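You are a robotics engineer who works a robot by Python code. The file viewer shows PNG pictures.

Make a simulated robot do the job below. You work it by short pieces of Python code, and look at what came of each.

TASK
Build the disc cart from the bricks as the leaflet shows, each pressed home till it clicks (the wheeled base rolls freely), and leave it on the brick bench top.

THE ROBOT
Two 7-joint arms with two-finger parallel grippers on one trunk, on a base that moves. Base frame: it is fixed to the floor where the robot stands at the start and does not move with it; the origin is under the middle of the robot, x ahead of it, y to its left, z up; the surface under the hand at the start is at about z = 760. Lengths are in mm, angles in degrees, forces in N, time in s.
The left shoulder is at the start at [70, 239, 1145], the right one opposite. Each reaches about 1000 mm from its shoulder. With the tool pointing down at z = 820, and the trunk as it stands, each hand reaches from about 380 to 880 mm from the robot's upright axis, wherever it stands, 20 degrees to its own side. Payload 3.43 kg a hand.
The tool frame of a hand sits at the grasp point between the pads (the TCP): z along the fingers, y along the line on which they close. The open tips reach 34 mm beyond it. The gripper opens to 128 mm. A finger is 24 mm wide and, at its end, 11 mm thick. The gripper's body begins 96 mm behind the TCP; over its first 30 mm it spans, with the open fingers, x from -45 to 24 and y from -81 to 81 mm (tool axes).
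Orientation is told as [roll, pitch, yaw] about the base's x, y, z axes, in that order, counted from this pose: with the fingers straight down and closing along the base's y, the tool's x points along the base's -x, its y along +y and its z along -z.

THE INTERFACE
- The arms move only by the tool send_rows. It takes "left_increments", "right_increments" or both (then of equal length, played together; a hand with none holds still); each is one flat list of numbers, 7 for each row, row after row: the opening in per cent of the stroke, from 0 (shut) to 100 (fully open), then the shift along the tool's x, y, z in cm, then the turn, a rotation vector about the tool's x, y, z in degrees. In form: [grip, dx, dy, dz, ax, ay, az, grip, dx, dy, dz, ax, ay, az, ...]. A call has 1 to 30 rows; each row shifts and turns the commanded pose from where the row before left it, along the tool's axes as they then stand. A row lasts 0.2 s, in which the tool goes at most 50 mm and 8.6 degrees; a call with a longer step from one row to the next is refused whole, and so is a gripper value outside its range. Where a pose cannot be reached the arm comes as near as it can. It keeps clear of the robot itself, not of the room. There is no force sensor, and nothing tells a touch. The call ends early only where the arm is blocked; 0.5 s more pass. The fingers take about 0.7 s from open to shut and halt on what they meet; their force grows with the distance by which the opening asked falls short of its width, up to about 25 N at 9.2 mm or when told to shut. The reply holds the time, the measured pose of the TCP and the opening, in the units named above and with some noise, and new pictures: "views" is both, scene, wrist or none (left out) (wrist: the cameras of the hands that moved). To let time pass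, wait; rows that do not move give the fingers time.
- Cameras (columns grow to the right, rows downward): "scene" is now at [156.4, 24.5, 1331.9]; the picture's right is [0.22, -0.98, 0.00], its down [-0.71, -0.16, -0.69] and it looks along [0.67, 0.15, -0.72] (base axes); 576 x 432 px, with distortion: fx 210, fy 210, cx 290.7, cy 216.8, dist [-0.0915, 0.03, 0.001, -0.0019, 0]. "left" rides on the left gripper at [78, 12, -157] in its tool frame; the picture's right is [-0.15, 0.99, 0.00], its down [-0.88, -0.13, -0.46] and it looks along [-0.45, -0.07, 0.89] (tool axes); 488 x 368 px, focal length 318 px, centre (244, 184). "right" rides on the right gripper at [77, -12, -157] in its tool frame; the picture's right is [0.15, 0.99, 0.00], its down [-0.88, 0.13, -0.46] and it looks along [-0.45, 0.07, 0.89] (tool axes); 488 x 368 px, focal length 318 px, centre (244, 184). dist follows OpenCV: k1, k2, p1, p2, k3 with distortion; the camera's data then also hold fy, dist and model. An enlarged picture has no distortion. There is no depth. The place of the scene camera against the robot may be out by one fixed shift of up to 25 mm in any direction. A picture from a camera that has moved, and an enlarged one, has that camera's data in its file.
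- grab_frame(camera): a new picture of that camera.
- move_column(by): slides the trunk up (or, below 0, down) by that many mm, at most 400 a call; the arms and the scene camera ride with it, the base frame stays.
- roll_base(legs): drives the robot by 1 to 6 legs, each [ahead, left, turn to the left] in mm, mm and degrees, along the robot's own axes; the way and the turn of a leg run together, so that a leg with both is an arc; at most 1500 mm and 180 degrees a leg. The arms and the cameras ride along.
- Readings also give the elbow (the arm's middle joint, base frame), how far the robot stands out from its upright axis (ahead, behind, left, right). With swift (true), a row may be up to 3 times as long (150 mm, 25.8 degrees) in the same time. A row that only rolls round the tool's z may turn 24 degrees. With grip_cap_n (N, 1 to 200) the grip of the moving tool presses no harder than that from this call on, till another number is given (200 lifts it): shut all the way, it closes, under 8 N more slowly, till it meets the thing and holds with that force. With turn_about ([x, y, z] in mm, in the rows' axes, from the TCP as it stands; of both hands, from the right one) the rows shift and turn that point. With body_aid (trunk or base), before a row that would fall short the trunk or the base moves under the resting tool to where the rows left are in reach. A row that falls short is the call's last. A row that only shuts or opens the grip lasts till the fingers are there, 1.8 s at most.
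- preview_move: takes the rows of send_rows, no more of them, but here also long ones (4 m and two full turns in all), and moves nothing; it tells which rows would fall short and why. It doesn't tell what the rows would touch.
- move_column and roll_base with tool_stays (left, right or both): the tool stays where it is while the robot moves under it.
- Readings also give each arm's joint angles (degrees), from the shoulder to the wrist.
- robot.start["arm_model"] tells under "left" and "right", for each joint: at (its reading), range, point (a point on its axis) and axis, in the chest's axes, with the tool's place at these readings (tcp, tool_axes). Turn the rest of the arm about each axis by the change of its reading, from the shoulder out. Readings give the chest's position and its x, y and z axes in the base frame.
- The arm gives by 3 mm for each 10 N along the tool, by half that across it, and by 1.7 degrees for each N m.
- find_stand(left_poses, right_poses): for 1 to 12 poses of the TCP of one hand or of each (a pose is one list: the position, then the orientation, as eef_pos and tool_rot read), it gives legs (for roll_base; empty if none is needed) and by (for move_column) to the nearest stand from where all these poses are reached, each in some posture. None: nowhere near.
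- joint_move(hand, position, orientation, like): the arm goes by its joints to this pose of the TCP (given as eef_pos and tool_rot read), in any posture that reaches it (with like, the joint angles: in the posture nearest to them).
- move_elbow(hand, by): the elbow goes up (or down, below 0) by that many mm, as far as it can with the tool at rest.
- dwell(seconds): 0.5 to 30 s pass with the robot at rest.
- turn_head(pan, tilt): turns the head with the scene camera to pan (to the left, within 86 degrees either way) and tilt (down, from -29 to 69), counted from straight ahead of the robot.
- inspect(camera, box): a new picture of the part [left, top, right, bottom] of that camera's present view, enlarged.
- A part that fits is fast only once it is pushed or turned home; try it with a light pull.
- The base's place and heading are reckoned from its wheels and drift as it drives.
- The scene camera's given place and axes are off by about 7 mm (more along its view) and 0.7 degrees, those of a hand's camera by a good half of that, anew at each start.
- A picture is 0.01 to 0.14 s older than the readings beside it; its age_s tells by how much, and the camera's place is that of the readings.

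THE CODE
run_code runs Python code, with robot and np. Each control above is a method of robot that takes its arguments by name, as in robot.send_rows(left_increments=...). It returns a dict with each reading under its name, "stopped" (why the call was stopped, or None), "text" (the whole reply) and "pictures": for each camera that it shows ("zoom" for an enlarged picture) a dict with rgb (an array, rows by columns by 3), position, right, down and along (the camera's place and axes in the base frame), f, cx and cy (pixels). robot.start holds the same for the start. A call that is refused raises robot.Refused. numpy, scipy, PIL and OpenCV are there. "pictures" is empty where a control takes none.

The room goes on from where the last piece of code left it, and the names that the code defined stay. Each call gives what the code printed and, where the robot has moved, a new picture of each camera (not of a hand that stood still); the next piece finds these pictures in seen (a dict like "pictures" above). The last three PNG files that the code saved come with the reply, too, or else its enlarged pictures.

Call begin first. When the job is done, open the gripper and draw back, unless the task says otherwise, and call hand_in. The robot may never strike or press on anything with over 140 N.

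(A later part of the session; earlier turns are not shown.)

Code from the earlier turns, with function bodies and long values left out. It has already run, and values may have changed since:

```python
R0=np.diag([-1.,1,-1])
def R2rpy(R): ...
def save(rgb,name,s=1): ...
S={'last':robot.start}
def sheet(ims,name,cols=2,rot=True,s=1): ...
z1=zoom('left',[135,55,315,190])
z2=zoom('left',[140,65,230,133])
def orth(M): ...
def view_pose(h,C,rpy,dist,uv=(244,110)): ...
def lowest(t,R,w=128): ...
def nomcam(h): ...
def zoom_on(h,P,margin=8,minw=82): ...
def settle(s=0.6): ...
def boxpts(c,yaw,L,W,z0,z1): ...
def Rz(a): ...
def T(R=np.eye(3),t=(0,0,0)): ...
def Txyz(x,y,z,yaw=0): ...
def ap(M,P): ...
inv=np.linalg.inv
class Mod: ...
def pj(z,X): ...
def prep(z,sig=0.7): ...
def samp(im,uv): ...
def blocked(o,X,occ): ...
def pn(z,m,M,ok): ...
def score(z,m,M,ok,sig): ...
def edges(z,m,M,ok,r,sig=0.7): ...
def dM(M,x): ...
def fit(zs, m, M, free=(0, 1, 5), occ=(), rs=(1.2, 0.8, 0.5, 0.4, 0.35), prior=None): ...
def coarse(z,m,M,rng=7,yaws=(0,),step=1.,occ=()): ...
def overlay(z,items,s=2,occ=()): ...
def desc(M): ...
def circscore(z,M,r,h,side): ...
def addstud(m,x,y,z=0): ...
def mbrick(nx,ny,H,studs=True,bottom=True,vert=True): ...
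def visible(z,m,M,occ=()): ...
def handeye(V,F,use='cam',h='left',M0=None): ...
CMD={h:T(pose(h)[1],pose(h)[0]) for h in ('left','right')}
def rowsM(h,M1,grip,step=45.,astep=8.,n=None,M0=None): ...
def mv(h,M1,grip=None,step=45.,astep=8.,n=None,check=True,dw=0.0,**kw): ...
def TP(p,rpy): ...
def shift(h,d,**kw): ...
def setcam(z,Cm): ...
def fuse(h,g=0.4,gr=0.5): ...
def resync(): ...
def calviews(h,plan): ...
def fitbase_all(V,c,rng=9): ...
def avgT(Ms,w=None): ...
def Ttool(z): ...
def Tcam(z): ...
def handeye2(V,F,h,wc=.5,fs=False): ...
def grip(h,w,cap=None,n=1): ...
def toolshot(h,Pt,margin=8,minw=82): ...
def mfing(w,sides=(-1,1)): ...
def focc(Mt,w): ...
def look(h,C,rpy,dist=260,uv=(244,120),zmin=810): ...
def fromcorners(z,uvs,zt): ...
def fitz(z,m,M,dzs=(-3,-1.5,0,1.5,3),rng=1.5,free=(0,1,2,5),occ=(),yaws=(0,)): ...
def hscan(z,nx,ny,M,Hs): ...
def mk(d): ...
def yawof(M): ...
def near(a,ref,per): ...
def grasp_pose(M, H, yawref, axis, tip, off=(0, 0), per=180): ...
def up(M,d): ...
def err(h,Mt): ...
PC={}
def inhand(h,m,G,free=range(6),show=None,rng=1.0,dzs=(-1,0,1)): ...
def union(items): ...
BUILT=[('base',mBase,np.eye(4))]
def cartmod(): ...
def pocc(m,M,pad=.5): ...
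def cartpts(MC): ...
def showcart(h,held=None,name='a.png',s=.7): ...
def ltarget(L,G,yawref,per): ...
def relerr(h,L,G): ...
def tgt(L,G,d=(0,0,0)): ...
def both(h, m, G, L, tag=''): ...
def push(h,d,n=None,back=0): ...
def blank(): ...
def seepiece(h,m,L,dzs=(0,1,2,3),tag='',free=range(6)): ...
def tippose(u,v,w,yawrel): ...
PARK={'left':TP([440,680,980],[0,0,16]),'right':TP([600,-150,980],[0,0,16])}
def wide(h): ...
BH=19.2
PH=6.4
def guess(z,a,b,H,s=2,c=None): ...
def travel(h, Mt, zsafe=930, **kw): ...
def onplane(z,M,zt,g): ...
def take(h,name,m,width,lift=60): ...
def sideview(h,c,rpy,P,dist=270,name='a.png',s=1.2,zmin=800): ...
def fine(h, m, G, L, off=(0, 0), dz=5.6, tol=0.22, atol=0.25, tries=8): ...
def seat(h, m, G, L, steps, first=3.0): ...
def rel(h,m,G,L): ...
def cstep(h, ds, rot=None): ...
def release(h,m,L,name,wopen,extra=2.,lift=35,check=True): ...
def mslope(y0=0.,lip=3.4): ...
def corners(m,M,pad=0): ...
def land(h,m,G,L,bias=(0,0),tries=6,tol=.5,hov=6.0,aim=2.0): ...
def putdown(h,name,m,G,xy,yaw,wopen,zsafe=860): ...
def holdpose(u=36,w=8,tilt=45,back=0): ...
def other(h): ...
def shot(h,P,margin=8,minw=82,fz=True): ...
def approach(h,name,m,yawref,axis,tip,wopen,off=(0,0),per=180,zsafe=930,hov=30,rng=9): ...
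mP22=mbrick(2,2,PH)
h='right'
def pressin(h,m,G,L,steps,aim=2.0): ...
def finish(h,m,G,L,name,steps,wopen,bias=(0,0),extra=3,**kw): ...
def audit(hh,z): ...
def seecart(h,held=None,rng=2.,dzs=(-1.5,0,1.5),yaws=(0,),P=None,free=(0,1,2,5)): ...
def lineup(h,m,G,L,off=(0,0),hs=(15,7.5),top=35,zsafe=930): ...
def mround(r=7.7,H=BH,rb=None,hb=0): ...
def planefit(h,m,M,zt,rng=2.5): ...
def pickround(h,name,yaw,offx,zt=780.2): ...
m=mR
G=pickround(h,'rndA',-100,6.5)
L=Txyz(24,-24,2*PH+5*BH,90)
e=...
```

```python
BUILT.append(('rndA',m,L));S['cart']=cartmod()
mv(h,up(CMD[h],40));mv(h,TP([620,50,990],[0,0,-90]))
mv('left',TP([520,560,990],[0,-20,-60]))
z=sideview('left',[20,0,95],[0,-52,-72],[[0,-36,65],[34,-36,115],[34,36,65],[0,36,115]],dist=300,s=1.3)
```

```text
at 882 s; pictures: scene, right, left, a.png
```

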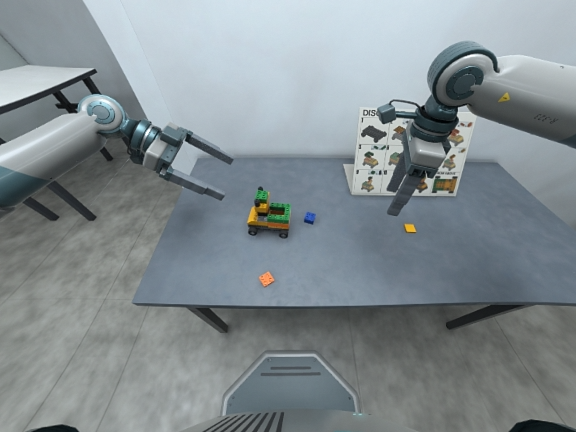

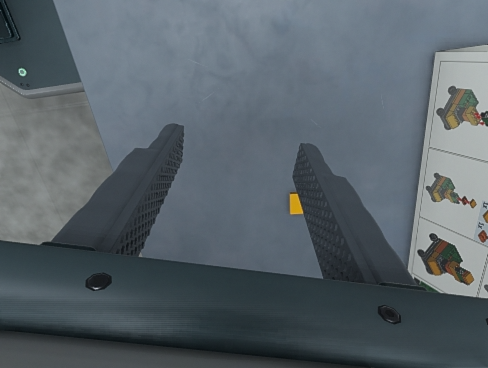

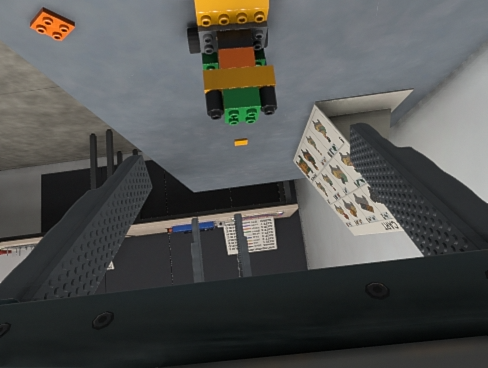

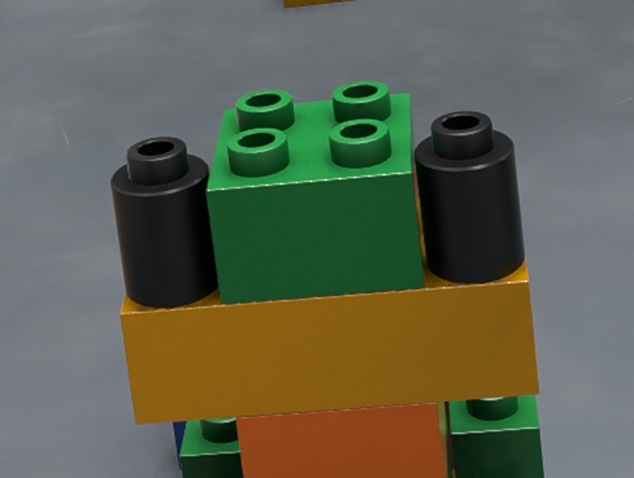

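```python
push('left',-60,n=3);settle();resync();mv('left',PARK['left'])
m=mP22
mv(h,TP([520,150,960],[0,0,-60]))
mv(h,TP([440,290,900],[0,0,-40]))
M=approach(h,'oplate',m,-40,'y',1.0,48,per=90,zsafe=880)
G=take(h,'oplate',m,32)
```

```text
hover [425.23 314.08 767.27 139.66] 1.0 0.04 j [79.0, 6.4, -92.2, 120.3, -101.8, 92.7, -10.6]
near [425.01 313.86 767.17 139.65] 0.98 0.055
at [424.64 313.67 767.38 139.64] 0.97 0.052 err [ 0.44 -0.17 -0.15 -0.09  0.07  0.13]
closed at 30.9
inhand [ 0.56  0.4  28.71] [ -0.45   0.44 179.71] good 0.94 0.041 4dof [ 0.65  0.4  28.47] w 30.9
inhand [ 0.51  0.39 28.85] [ -0.37   0.   179.74] good 0.95 0.047 4dof [ 0.47  0.4  28.96] w 30.9
at 899 s; pictures: scene, right, left, a.png
```

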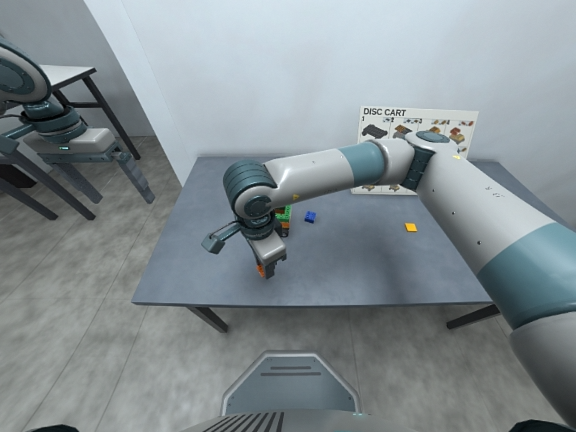

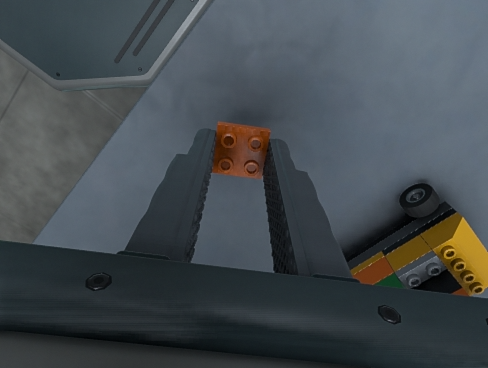

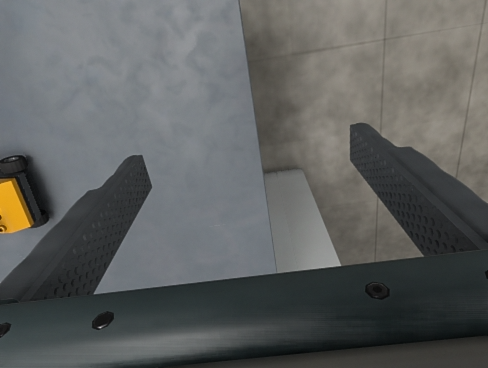

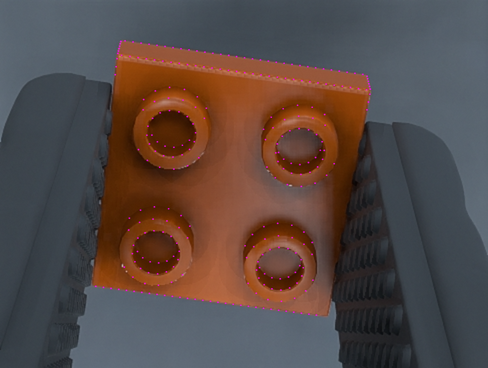

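```python
L=ltarget(Txyz(16,0,3*PH+5*BH,0),G,10,90)
lineup(h,m,G,L,hs=(18,9),top=35,zsafe=985)
e=land(h,m,G,L);e,slip=pressin(h,m,G,L,(4,2,2,2));showcart(h,s=.5)
```

```text
cart [604.12 367.13 792.53  -0.04  -0.11 100.1 ] 0.78 0.11 [ 0.35 -0.93 35.13 -0.34 -0.05  0.18]
cart [605.05 366.65 792.91   0.08  -0.08 100.02] 0.76 0.118 [-0.02  1.01 18.24 -0.33 -0.06  0.18]
cart [604.58 366.94 793.47  -0.13  -0.11 100.23] 0.78 0.111 [ 0.09 -0.43  8.57  0.22  0.09 -0.31]
 hover [ 0.06 -0.52  6.46  0.22  0.1  -0.3 ] 0.78
landed [-0.09 -0.14  3.13  0.18  0.09 -0.26] 0.76
aim -2.0 [-0.12 -0.17  2.51  0.14 -0.   -0.24] 0.76 slip [ 0.26 -0.04 -0.56] 0.98
aim -4.0 [-0.1  -0.19  0.28  0.16  0.01 -0.23] 0.75 slip [ 0.37 -0.02 -0.8 ] 0.97
at 912 s; pictures: scene, right, a.png
```

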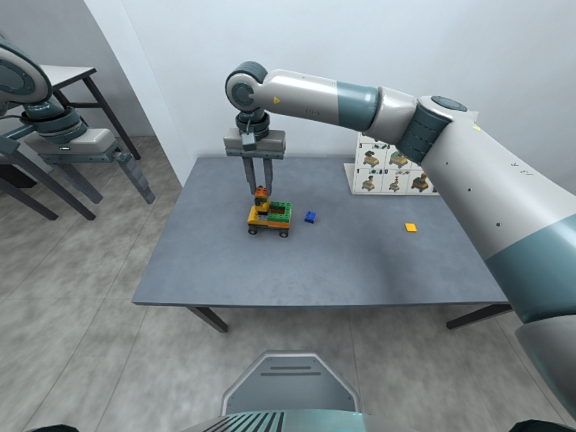

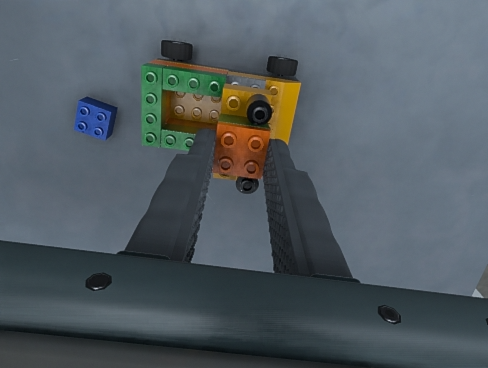

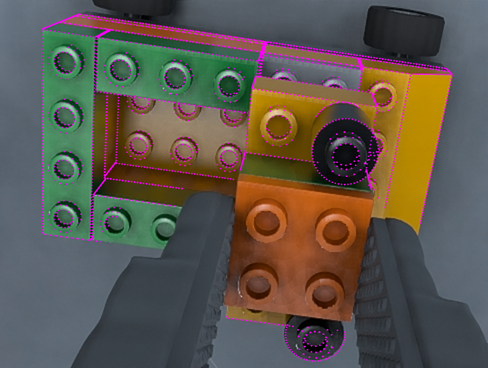

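```python
e=release(h,m,L,'oplate',44,extra=3)
if BUILT[-1][0]!='oplate': BUILT.append(('oplate',m,L));S['cart']=cartmod()
mv(h,up(CMD[h],35));mv(h,TP([640,100,990],[0,0,12]))
m=mT=mbrick(2,2,PH,studs=False)
M=approach(h,'tile',m,16,'y',1.0,48,per=90,zsafe=900)
```

```text
released piece [-0.1   0.1   0.39  0.03 -0.03 -0.17] 0.99 cart [604.26 366.43 792.64 100.06] 0.77 tip [ 14.93  -0.98 145.41]
BUILT ['base', 'yplate', 'kplate', 'y24', 'slope', 'o12', 'o14L', 'o14R', 'g14', 'g13L', 'g13R', 'grey', 'k22', 'o22', 'y24top', 'g22', 'rndB', 'rndA', 'oplate']
hover [719.81 -85.77 768.17 102.69] 0.99 0.037 j [75.7, 62.2, -81.8, 105.3, -97.6, 87.2, -136.7]
near [719.44 -85.59 767.87 102.56] 1.0 0.056
at [719.82 -85.32 767.48 102.67] 0.99 0.059 err [ 0.51  0.3  -0.06  0.04  0.05 -0.27]
at 928 s; pictures: scene, right, a.png
```

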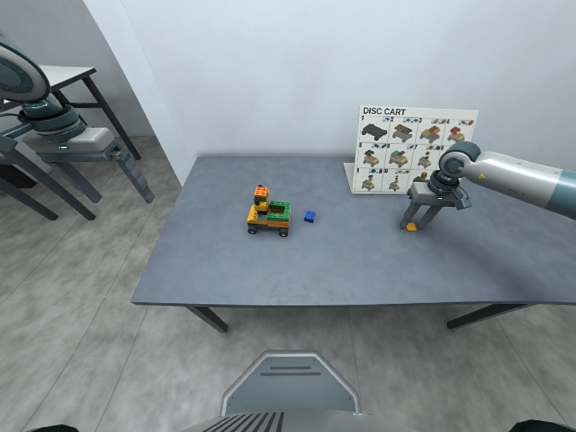

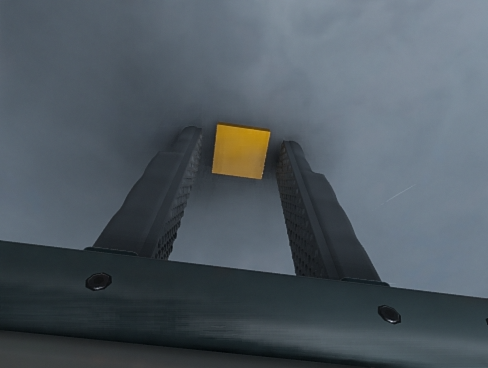

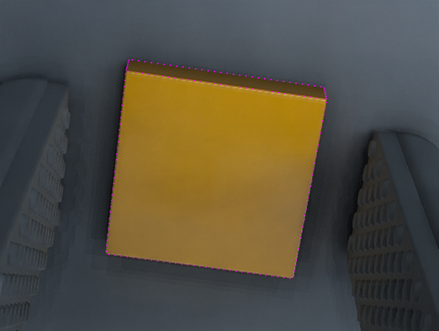

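```python
G0=inv(CMD[h])@PC['tile'];print(G0[:3,3].round(2))
G=take(h,'tile',m,32)
M=CMD[h]@G0;M=CMD[h]@G;zt=(CMD[h]@G0)[2,3];z=S['zi'];M=onplane(z,S['Mi'],zt,1);Gp=inv(CMD[h])@M;print('on the pickup height',Gp[:3,3].round(2))
Gp[:3,:3]=Rz(yawof(G[:3,:3]@R0))@R0;G=Gp
L=ltarget(Txyz(16,0,4*PH+5*BH,0),G,10,90)
mv(h,up(CMD[h],50));mv(h,TP([650,80,980],[0,0,12]))
lineup(h,m,G,L,hs=(18,9),top=35,zsafe=990)
```

```text
[ 0.54  0.28 28.54]
closed at 31.0
inhand [-0.06  0.37 29.43] [  0.54  -0.22 -89.93] good 0.98 0.015 4dof [ 0.08  0.36 28.98] w 31.1
inhand [-0.03  0.32 29.41] [  0.39   0.66 -89.55] good 1.0 0.017 4dof [-0.09  0.35 29.59] w 31.1
on the pickup height [ 0.31  0.29 28.54]
cart [605.18 366.4  792.88  -0.04  -0.07 100.12] 0.77 0.116 [-0.8   1.72 35.16 -0.41 -0.02 -0.02]
cart [605.11 365.95 793.29  -0.17  -0.09 100.08] 0.79 0.114 [ 1.17  0.01 17.61  0.12  0.1  -0.02]
cart [604.99 366.5  792.85  -0.24  -0.1  100.06] 0.78 0.119 [ 0.1  -0.12  9.5   0.14  0.1  -0.02]
at 941 s; pictures: scene, right, a.png
```

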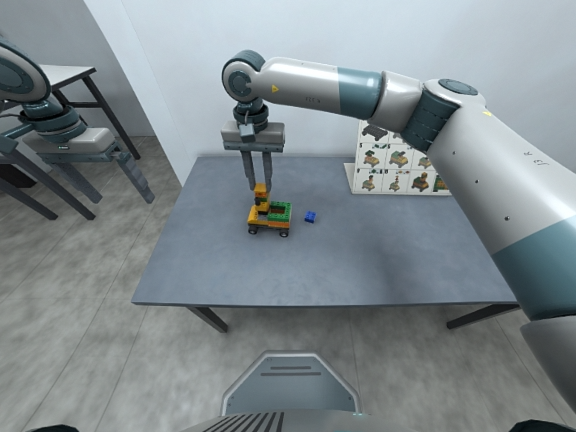

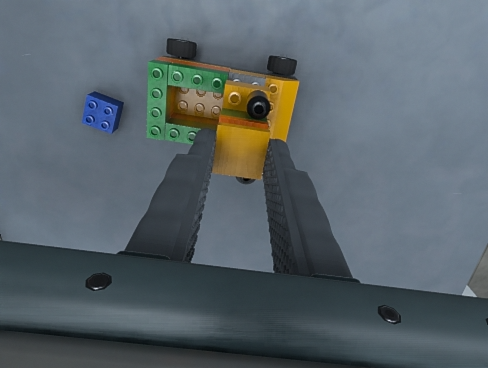

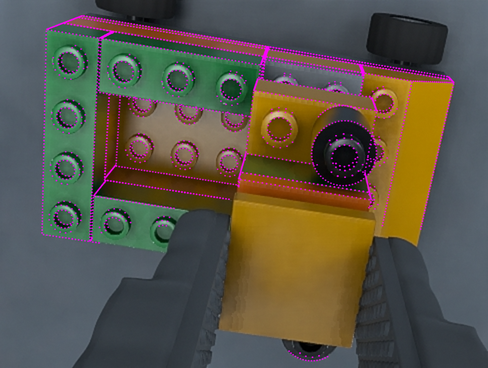

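```python
e=land(h,m,G,L);e,slip=pressin(h,m,G,L,(4,2,2,2));showcart(h,s=.5)
```

```text
hover [ 0.12  0.65  5.49  0.13  0.12 -0.01] 0.77
landed [-0.09  0.08  3.46 -0.07  0.09  0.04] 0.76
aim -2.0 [-0.06  0.07  1.3  -0.11  0.07  0.04] 0.76 slip [-0.13  0.09  0.16] 1.0
aim -4.0 [-0.08  0.08  0.23 -0.17  0.01  0.04] 0.74 slip [-0.12  0.1   0.21] 0.97
at 946 s; pictures: scene, right, a.png
```

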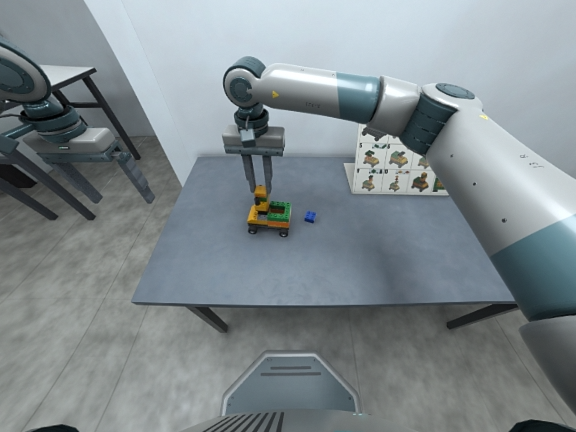

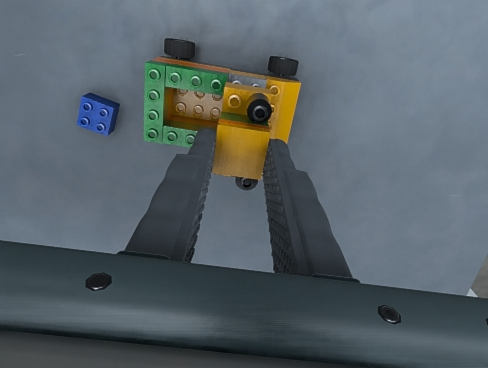

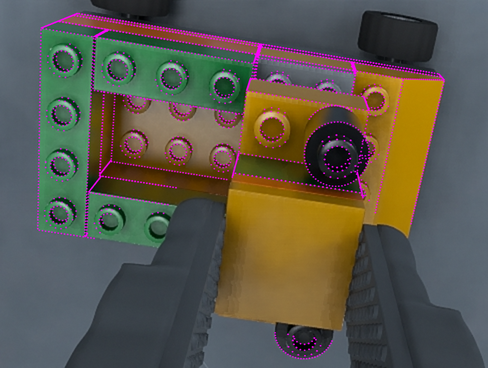

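```python
e=release(h,m,L,'tile',46,extra=4)
if BUILT[-1][0]!='tile': BUILT.append(('tile',m,L));S['cart']=cartmod()
mv(h,up(CMD[h],35));mv(h,TP([620,50,1000],[0,0,12]),grip=100)
mv('left',TP([520,560,1000],[0,-20,-50]))
look('left',ap(S['MC'],[0,0,50]),[0,-45,-38],350,uv=(244,110),zmin=800)
z=shot('left',np.r_[cartpts(S['MC']),ap(S['MC'],[[64,50,-32],[64,-50,-32],[-64,50,-32]])]);audit('left',z)
za=shot('left',ap(S['MC'],[[0,-32,70],[32,32,70],[32,-32,125],[0,32,125]]))
sheet([z['rgb'],za['rgb']],'a.png',s=1.4)
```

```text
released piece [-0.11  0.4   1.    0.22 -0.45  0.37] 0.99 cart [604.79 367.27 793.49  99.93] 0.71 tip [ 15.42   0.73 150.77]
NOT HOME?
cart [604.56 367.   792.4   -0.23  -0.34 100.09] 0.39 0.268
yplate -0.6; kplate 0.1; y24 0.1; slope 0.1; o12 0.6; o14L 1.0; o14R -1.5; g14 0.3; g13L 0.1; g13R -; grey 0.0; k22 0.2; o22 -0.1; y24top 0.2; g22 0.3; rndB 0.1; rndA 0.2; oplate -0.3; tile 0.1;
at 958 s; pictures: scene, right, left, a.png
```

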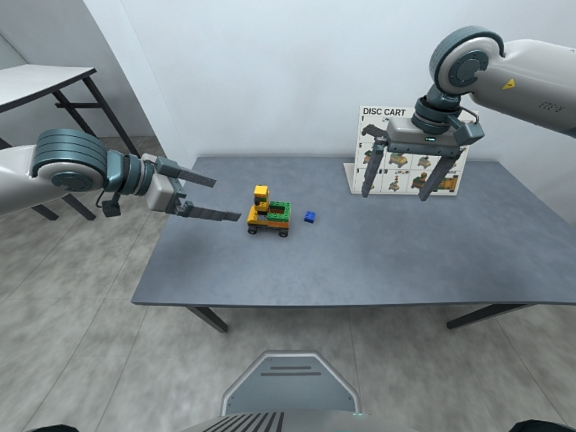

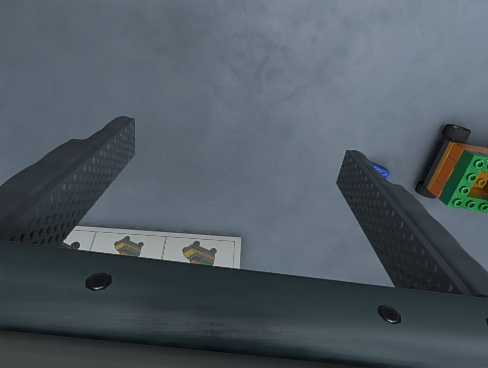

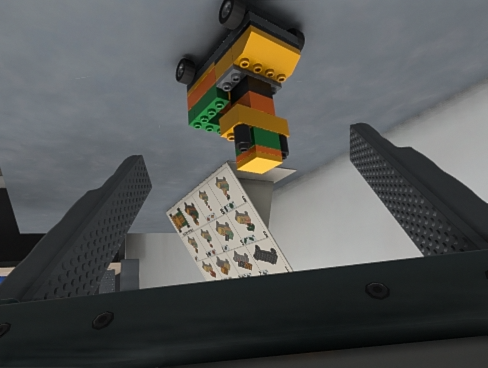

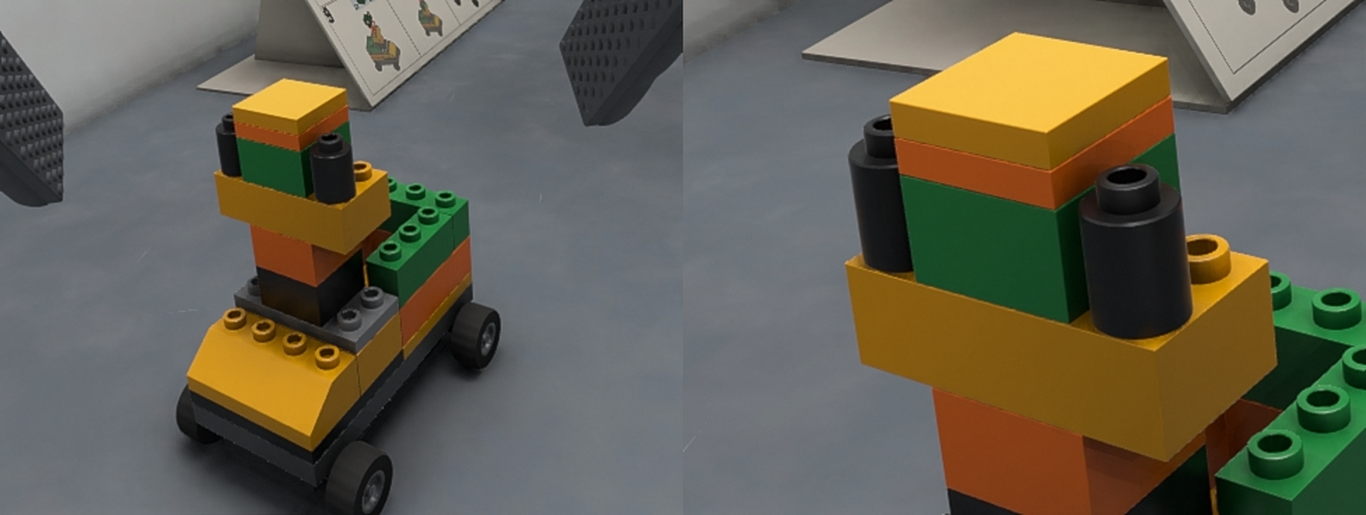

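```python
push('left',-60,n=3);settle();resync();mv('left',PARK['left'])
mv(h,TP([640,150,990],[0,-10,50]))
look(h,ap(S['MC'],[-10,0,45]),[0,-42,95],345,uv=(244,110),zmin=800)
z1=shot(h,np.r_[cartpts(S['MC']),ap(S['MC'],[[-64,50,-32],[-64,-50,-32]])]);audit(h,z1)
mv(h,TP([630,230,1010],[0,0,40]))
look(h,ap(S['MC'],[0,0,60]),[0,12,10],330,uv=(244,100),zmin=940)
z2=shot(h,np.r_[cartpts(S['MC']),ap(S['MC'],[[64,50,-32],[-64,-50,-32]])])
sheet([z1['rgb'],z2['rgb']],'a.png',s=1.4)
```

```text
PREVIEW: right hand would fall short: row 6, 7 (row 6: joint 7 at its end (1 is at the shoulder); short by 9.0 mm and 6.0 degrees; another posture of the arm reaches the last pose; with body_aid the robot looks for a place from which the rows are in reach)
Traceback (most recent call last):
  File "code107", line 4, in <module>
    look(h,ap(S['MC'],[-10,0,45]),[0,-42,95],345,uv=(244,110),zmin=800)
    ~~~~^^^^^^^^^^^^^^^^^^^^^^^^^^^^^^^^^^^^^^^^^^^^^^^^^^^^^^^^^^^^^^^
  File "code22", line 25, in look
    mv(h,TP(t,rpy),dw=.6);fuse(h,.3,.3)
    ~~^^^^^^^^^^^^^^^^^^^
  File "code16", line 12, in mv
    print('PREVIEW:',t); raise RuntimeError('unreachable')
                         ^^^^^^^^^^^^^^^^^^^^^^^^^^^^^^^^^
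RuntimeError: unreachable
at 964 s; pictures: scene, right, left
```

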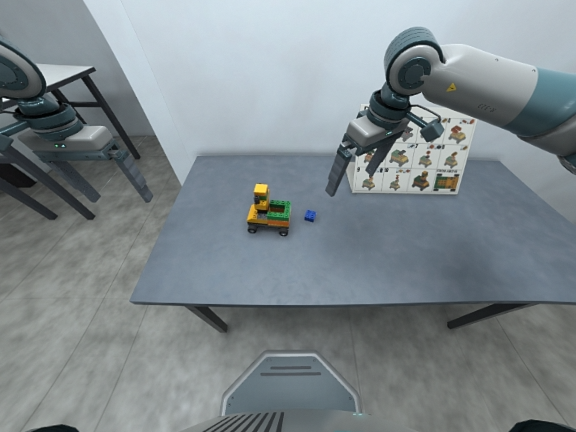

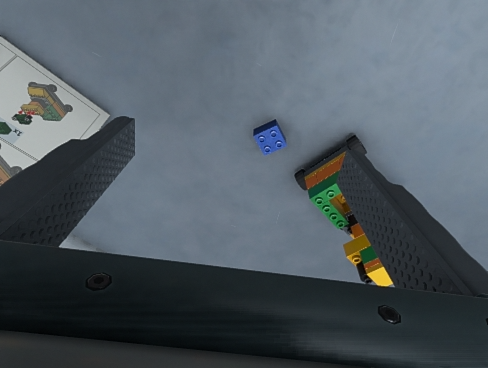

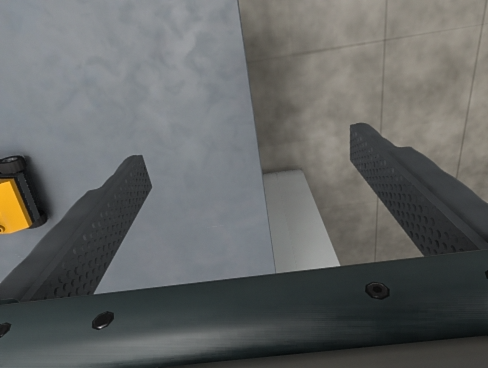

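```python
look(h,ap(S['MC'],[-10,0,45]),[0,-40,78],345,uv=(244,110),zmin=800)
z1=shot(h,np.r_[cartpts(S['MC']),ap(S['MC'],[[-64,50,-32],[-64,-50,-32]])]);audit(h,z1)
mv(h,TP([630,230,1010],[0,0,40]))
look(h,ap(S['MC'],[0,0,60]),[0,12,10],345,uv=(244,100),zmin=935)
z2=shot(h,np.r_[cartpts(S['MC']),ap(S['MC'],[[64,50,-32],[-64,-50,-32]])])
sheet([z1['rgb'],z2['rgb']],'a.png',s=1.4)
```

```text
cart [605.21 367.28 791.17   0.04   0.    99.79] 0.38 0.266
yplate -0.8; kplate -0.5; y24 -0.8; slope 0.1; o12 0.3; o14L 0.5; o14R 0.5; g14 -0.1; g13L 0.0; g13R 0.0; grey 0.4; k22 0.4; o22 -0.3; y24top 0.5; g22 0.6; rndB 0.1; rndA 0.6; oplate -0.2; tile 0.6;
at 970 s; pictures: scene, right, a.png
```

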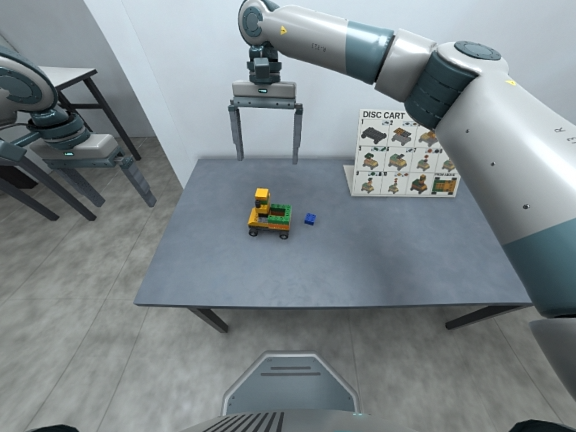

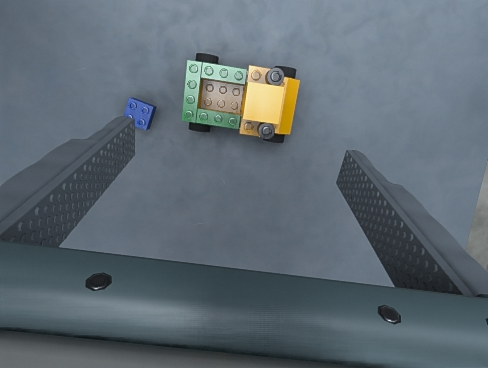

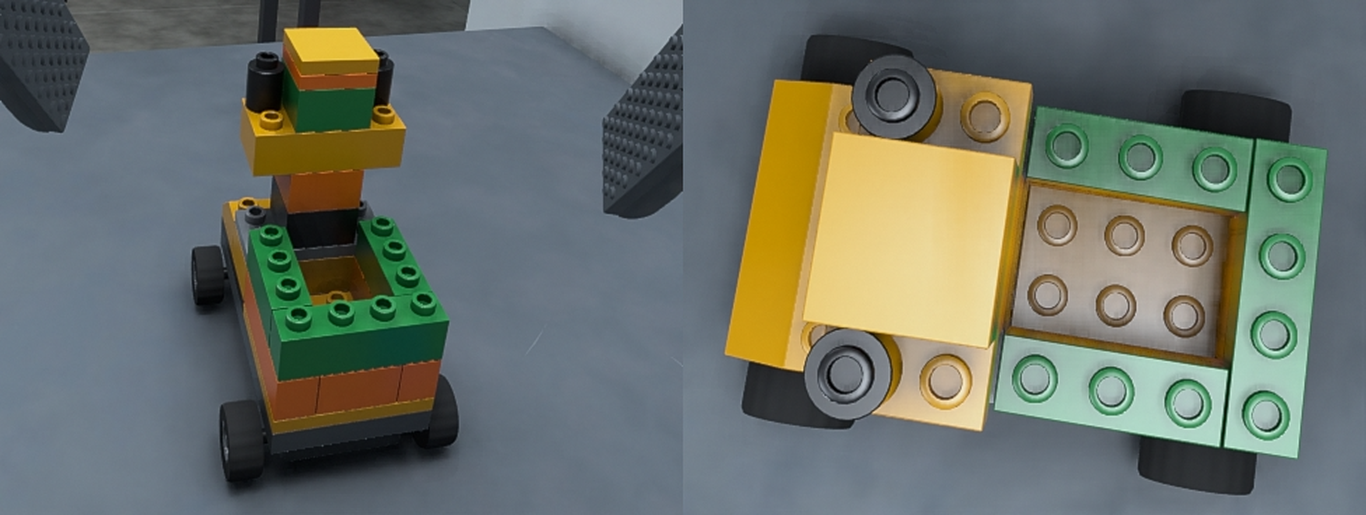

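```python
mv(h,TP([600,-120,1050],[0,0,16]),grip=100);r=settle(2)
print(r['left_width'],r['right_width'],r['left_eef_pos'],r['right_eef_pos'])
r=robot.inspect(camera='scene',box=[220,160,350,258])
```

```text
127.8 127.9 [441.2, 679.5, 979.3] [601.6, -121.3, 1049.4]
at 975 s; pictures: scene, right, 1985_zoom.png
```

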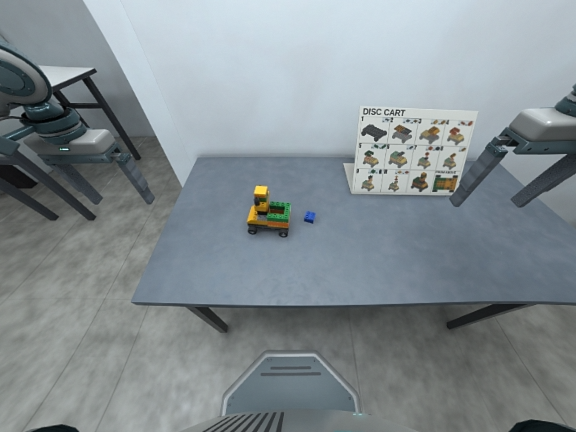

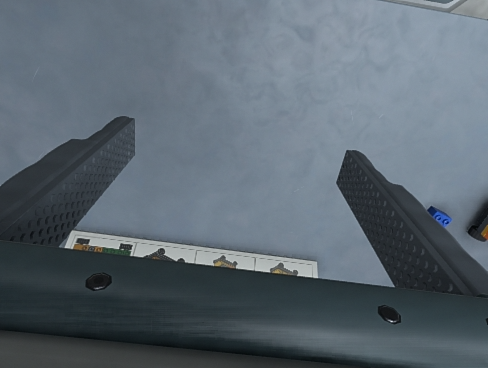

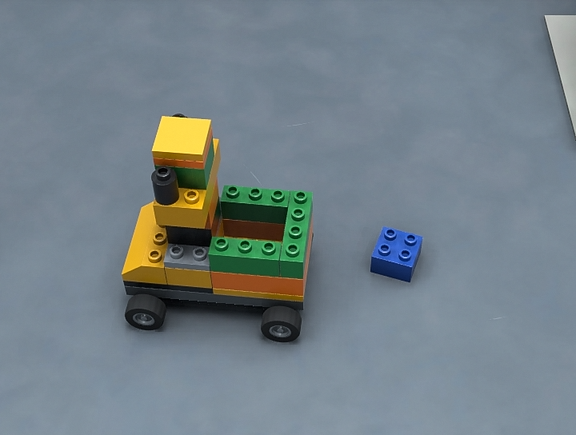

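Request:
hand_in()

```text
Handed in.
```

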